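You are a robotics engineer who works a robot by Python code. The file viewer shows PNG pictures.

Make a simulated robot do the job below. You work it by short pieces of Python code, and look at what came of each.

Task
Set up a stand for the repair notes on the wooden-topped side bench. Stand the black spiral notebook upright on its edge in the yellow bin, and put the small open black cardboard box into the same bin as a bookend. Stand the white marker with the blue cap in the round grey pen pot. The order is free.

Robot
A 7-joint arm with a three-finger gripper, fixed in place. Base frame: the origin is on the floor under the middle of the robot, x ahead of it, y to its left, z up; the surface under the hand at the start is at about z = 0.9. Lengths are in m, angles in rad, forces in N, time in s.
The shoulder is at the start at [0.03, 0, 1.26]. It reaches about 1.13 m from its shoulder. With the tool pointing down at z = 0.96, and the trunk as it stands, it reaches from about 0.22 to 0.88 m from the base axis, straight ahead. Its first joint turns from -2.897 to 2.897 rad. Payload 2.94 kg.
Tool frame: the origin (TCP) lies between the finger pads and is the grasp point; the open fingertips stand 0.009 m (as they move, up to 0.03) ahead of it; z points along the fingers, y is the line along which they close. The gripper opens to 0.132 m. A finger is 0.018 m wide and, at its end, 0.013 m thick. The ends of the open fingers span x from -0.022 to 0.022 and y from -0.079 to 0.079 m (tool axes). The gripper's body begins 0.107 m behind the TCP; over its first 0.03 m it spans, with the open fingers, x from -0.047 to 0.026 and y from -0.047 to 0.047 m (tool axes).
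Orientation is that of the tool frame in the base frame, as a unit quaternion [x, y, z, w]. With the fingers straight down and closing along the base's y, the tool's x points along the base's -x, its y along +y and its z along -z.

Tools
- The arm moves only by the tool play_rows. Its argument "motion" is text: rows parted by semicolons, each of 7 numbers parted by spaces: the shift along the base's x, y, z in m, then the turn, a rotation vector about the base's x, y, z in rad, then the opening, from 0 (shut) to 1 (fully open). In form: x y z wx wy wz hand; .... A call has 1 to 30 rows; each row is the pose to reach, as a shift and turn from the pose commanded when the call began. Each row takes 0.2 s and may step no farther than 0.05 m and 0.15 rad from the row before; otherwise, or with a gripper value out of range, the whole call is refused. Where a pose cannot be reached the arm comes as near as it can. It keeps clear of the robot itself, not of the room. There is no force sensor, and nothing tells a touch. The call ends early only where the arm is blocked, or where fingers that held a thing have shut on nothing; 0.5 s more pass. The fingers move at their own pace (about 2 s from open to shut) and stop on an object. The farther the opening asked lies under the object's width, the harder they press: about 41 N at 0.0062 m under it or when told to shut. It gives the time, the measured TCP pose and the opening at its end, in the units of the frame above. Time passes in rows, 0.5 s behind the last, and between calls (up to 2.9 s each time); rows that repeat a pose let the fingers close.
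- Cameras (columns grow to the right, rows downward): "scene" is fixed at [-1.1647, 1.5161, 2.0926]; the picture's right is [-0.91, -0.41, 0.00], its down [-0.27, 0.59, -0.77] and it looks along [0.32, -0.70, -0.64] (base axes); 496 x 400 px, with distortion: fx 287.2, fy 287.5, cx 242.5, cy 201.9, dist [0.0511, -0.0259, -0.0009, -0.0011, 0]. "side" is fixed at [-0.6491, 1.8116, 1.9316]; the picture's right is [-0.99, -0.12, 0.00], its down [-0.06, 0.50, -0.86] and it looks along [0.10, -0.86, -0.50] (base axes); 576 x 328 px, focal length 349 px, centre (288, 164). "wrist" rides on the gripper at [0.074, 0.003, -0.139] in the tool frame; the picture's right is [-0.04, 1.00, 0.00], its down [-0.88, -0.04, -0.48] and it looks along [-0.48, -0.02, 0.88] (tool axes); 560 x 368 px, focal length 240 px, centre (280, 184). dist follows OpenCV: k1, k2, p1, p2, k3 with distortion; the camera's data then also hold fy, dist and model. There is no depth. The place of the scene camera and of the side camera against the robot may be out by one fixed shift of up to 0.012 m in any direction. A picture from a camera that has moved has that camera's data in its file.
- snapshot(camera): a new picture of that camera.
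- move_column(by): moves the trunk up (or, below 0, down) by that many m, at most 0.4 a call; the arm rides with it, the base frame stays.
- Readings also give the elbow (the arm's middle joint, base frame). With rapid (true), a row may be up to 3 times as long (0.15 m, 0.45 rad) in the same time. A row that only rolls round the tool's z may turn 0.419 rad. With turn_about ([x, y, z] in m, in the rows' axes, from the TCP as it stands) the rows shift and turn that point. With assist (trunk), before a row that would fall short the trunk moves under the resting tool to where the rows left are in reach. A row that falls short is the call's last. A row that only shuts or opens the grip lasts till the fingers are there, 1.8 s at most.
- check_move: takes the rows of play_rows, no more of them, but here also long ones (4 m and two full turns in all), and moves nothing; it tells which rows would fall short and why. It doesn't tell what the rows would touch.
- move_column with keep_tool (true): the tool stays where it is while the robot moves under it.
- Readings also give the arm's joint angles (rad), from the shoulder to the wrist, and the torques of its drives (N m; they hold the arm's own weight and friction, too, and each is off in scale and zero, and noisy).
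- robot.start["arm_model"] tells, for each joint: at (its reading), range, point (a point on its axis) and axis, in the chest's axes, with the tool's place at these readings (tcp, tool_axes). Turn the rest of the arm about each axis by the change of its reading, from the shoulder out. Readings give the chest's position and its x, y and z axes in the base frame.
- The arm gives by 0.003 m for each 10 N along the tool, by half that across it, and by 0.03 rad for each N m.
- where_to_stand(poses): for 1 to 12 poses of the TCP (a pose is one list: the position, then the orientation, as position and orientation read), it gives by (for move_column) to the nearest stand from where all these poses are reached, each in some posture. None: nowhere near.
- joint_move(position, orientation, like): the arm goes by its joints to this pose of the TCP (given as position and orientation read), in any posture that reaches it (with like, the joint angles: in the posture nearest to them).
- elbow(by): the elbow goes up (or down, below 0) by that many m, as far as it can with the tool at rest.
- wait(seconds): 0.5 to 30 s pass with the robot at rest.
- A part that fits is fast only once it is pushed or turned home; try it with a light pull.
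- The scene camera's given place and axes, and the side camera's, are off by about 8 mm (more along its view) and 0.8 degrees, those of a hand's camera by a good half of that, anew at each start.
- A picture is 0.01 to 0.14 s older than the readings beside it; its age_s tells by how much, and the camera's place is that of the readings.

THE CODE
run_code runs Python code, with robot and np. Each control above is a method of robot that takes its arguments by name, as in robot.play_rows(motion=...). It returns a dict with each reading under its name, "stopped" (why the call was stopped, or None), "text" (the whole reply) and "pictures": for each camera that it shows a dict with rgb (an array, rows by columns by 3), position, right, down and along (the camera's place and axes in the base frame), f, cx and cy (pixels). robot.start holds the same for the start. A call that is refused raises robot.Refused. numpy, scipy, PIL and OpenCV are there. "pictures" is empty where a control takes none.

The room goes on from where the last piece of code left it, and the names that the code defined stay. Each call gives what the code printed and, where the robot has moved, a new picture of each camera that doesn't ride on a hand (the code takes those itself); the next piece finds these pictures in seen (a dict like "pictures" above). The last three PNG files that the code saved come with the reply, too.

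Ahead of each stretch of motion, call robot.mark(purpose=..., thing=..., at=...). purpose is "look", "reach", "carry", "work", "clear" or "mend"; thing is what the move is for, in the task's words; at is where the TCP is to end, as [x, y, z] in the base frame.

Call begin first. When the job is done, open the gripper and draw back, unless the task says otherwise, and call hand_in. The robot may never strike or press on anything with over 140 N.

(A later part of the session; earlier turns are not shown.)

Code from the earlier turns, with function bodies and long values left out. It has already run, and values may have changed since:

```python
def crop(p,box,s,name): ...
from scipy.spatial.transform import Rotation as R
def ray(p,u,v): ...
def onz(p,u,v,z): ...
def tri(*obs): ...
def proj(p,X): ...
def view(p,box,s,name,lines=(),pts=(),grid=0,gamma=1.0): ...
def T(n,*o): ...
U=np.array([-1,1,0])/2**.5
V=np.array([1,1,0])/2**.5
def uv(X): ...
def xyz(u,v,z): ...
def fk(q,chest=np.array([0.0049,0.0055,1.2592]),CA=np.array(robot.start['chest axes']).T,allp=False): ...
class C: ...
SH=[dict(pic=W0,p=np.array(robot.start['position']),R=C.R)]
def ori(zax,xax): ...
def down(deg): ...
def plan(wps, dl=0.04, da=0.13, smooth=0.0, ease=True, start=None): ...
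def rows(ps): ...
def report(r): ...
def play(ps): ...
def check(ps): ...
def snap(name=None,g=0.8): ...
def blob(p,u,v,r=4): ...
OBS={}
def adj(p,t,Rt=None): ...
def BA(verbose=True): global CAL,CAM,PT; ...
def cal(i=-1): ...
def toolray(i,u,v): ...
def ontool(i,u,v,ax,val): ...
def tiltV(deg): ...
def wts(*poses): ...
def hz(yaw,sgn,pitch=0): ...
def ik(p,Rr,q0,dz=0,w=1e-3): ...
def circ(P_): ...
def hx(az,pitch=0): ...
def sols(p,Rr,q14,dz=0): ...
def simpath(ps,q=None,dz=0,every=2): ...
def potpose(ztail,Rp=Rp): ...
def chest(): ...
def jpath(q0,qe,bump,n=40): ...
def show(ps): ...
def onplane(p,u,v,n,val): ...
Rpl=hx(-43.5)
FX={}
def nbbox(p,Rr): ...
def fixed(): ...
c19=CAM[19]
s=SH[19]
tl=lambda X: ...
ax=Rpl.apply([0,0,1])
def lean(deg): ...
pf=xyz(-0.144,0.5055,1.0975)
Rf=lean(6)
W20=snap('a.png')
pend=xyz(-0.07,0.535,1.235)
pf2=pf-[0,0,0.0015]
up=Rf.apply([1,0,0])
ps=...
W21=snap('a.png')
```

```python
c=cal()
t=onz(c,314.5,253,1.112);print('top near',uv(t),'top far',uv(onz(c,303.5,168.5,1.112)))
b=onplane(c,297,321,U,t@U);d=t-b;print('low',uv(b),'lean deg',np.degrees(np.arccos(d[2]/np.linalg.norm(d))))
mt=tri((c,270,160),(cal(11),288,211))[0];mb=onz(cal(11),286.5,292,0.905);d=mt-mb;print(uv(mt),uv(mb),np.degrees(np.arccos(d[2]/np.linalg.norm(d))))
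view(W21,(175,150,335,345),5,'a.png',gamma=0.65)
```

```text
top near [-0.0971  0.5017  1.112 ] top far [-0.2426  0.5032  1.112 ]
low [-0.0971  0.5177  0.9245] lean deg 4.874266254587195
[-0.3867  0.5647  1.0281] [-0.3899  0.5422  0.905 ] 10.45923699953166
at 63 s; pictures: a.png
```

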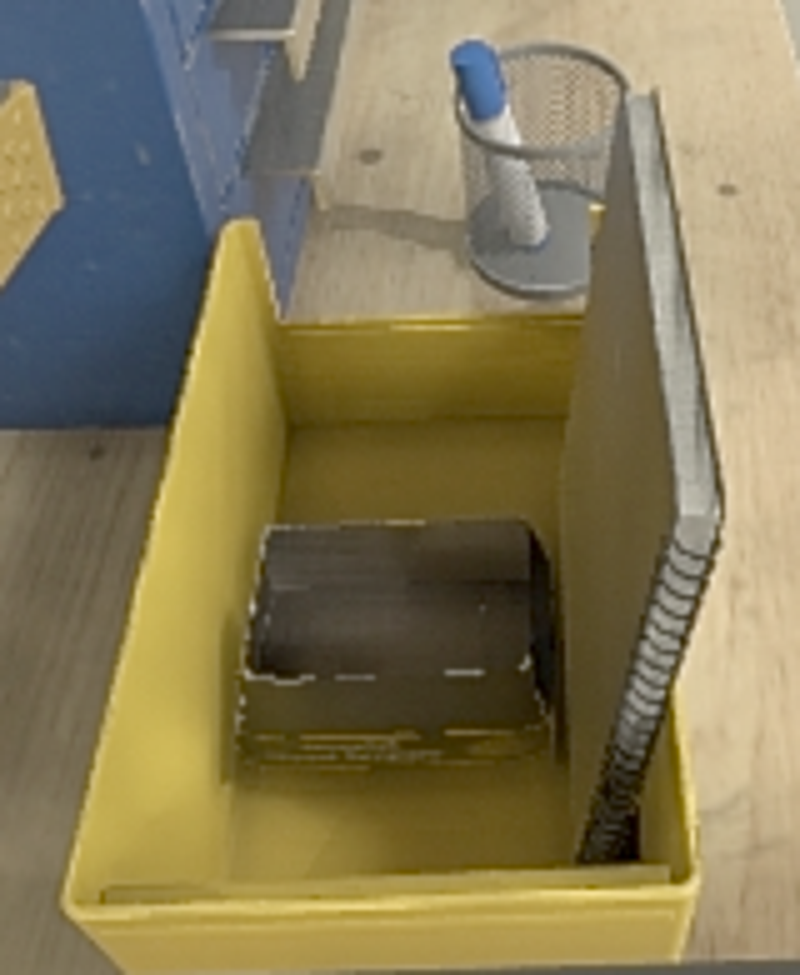

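Request:
hand_in()

```text
Handed in.
```

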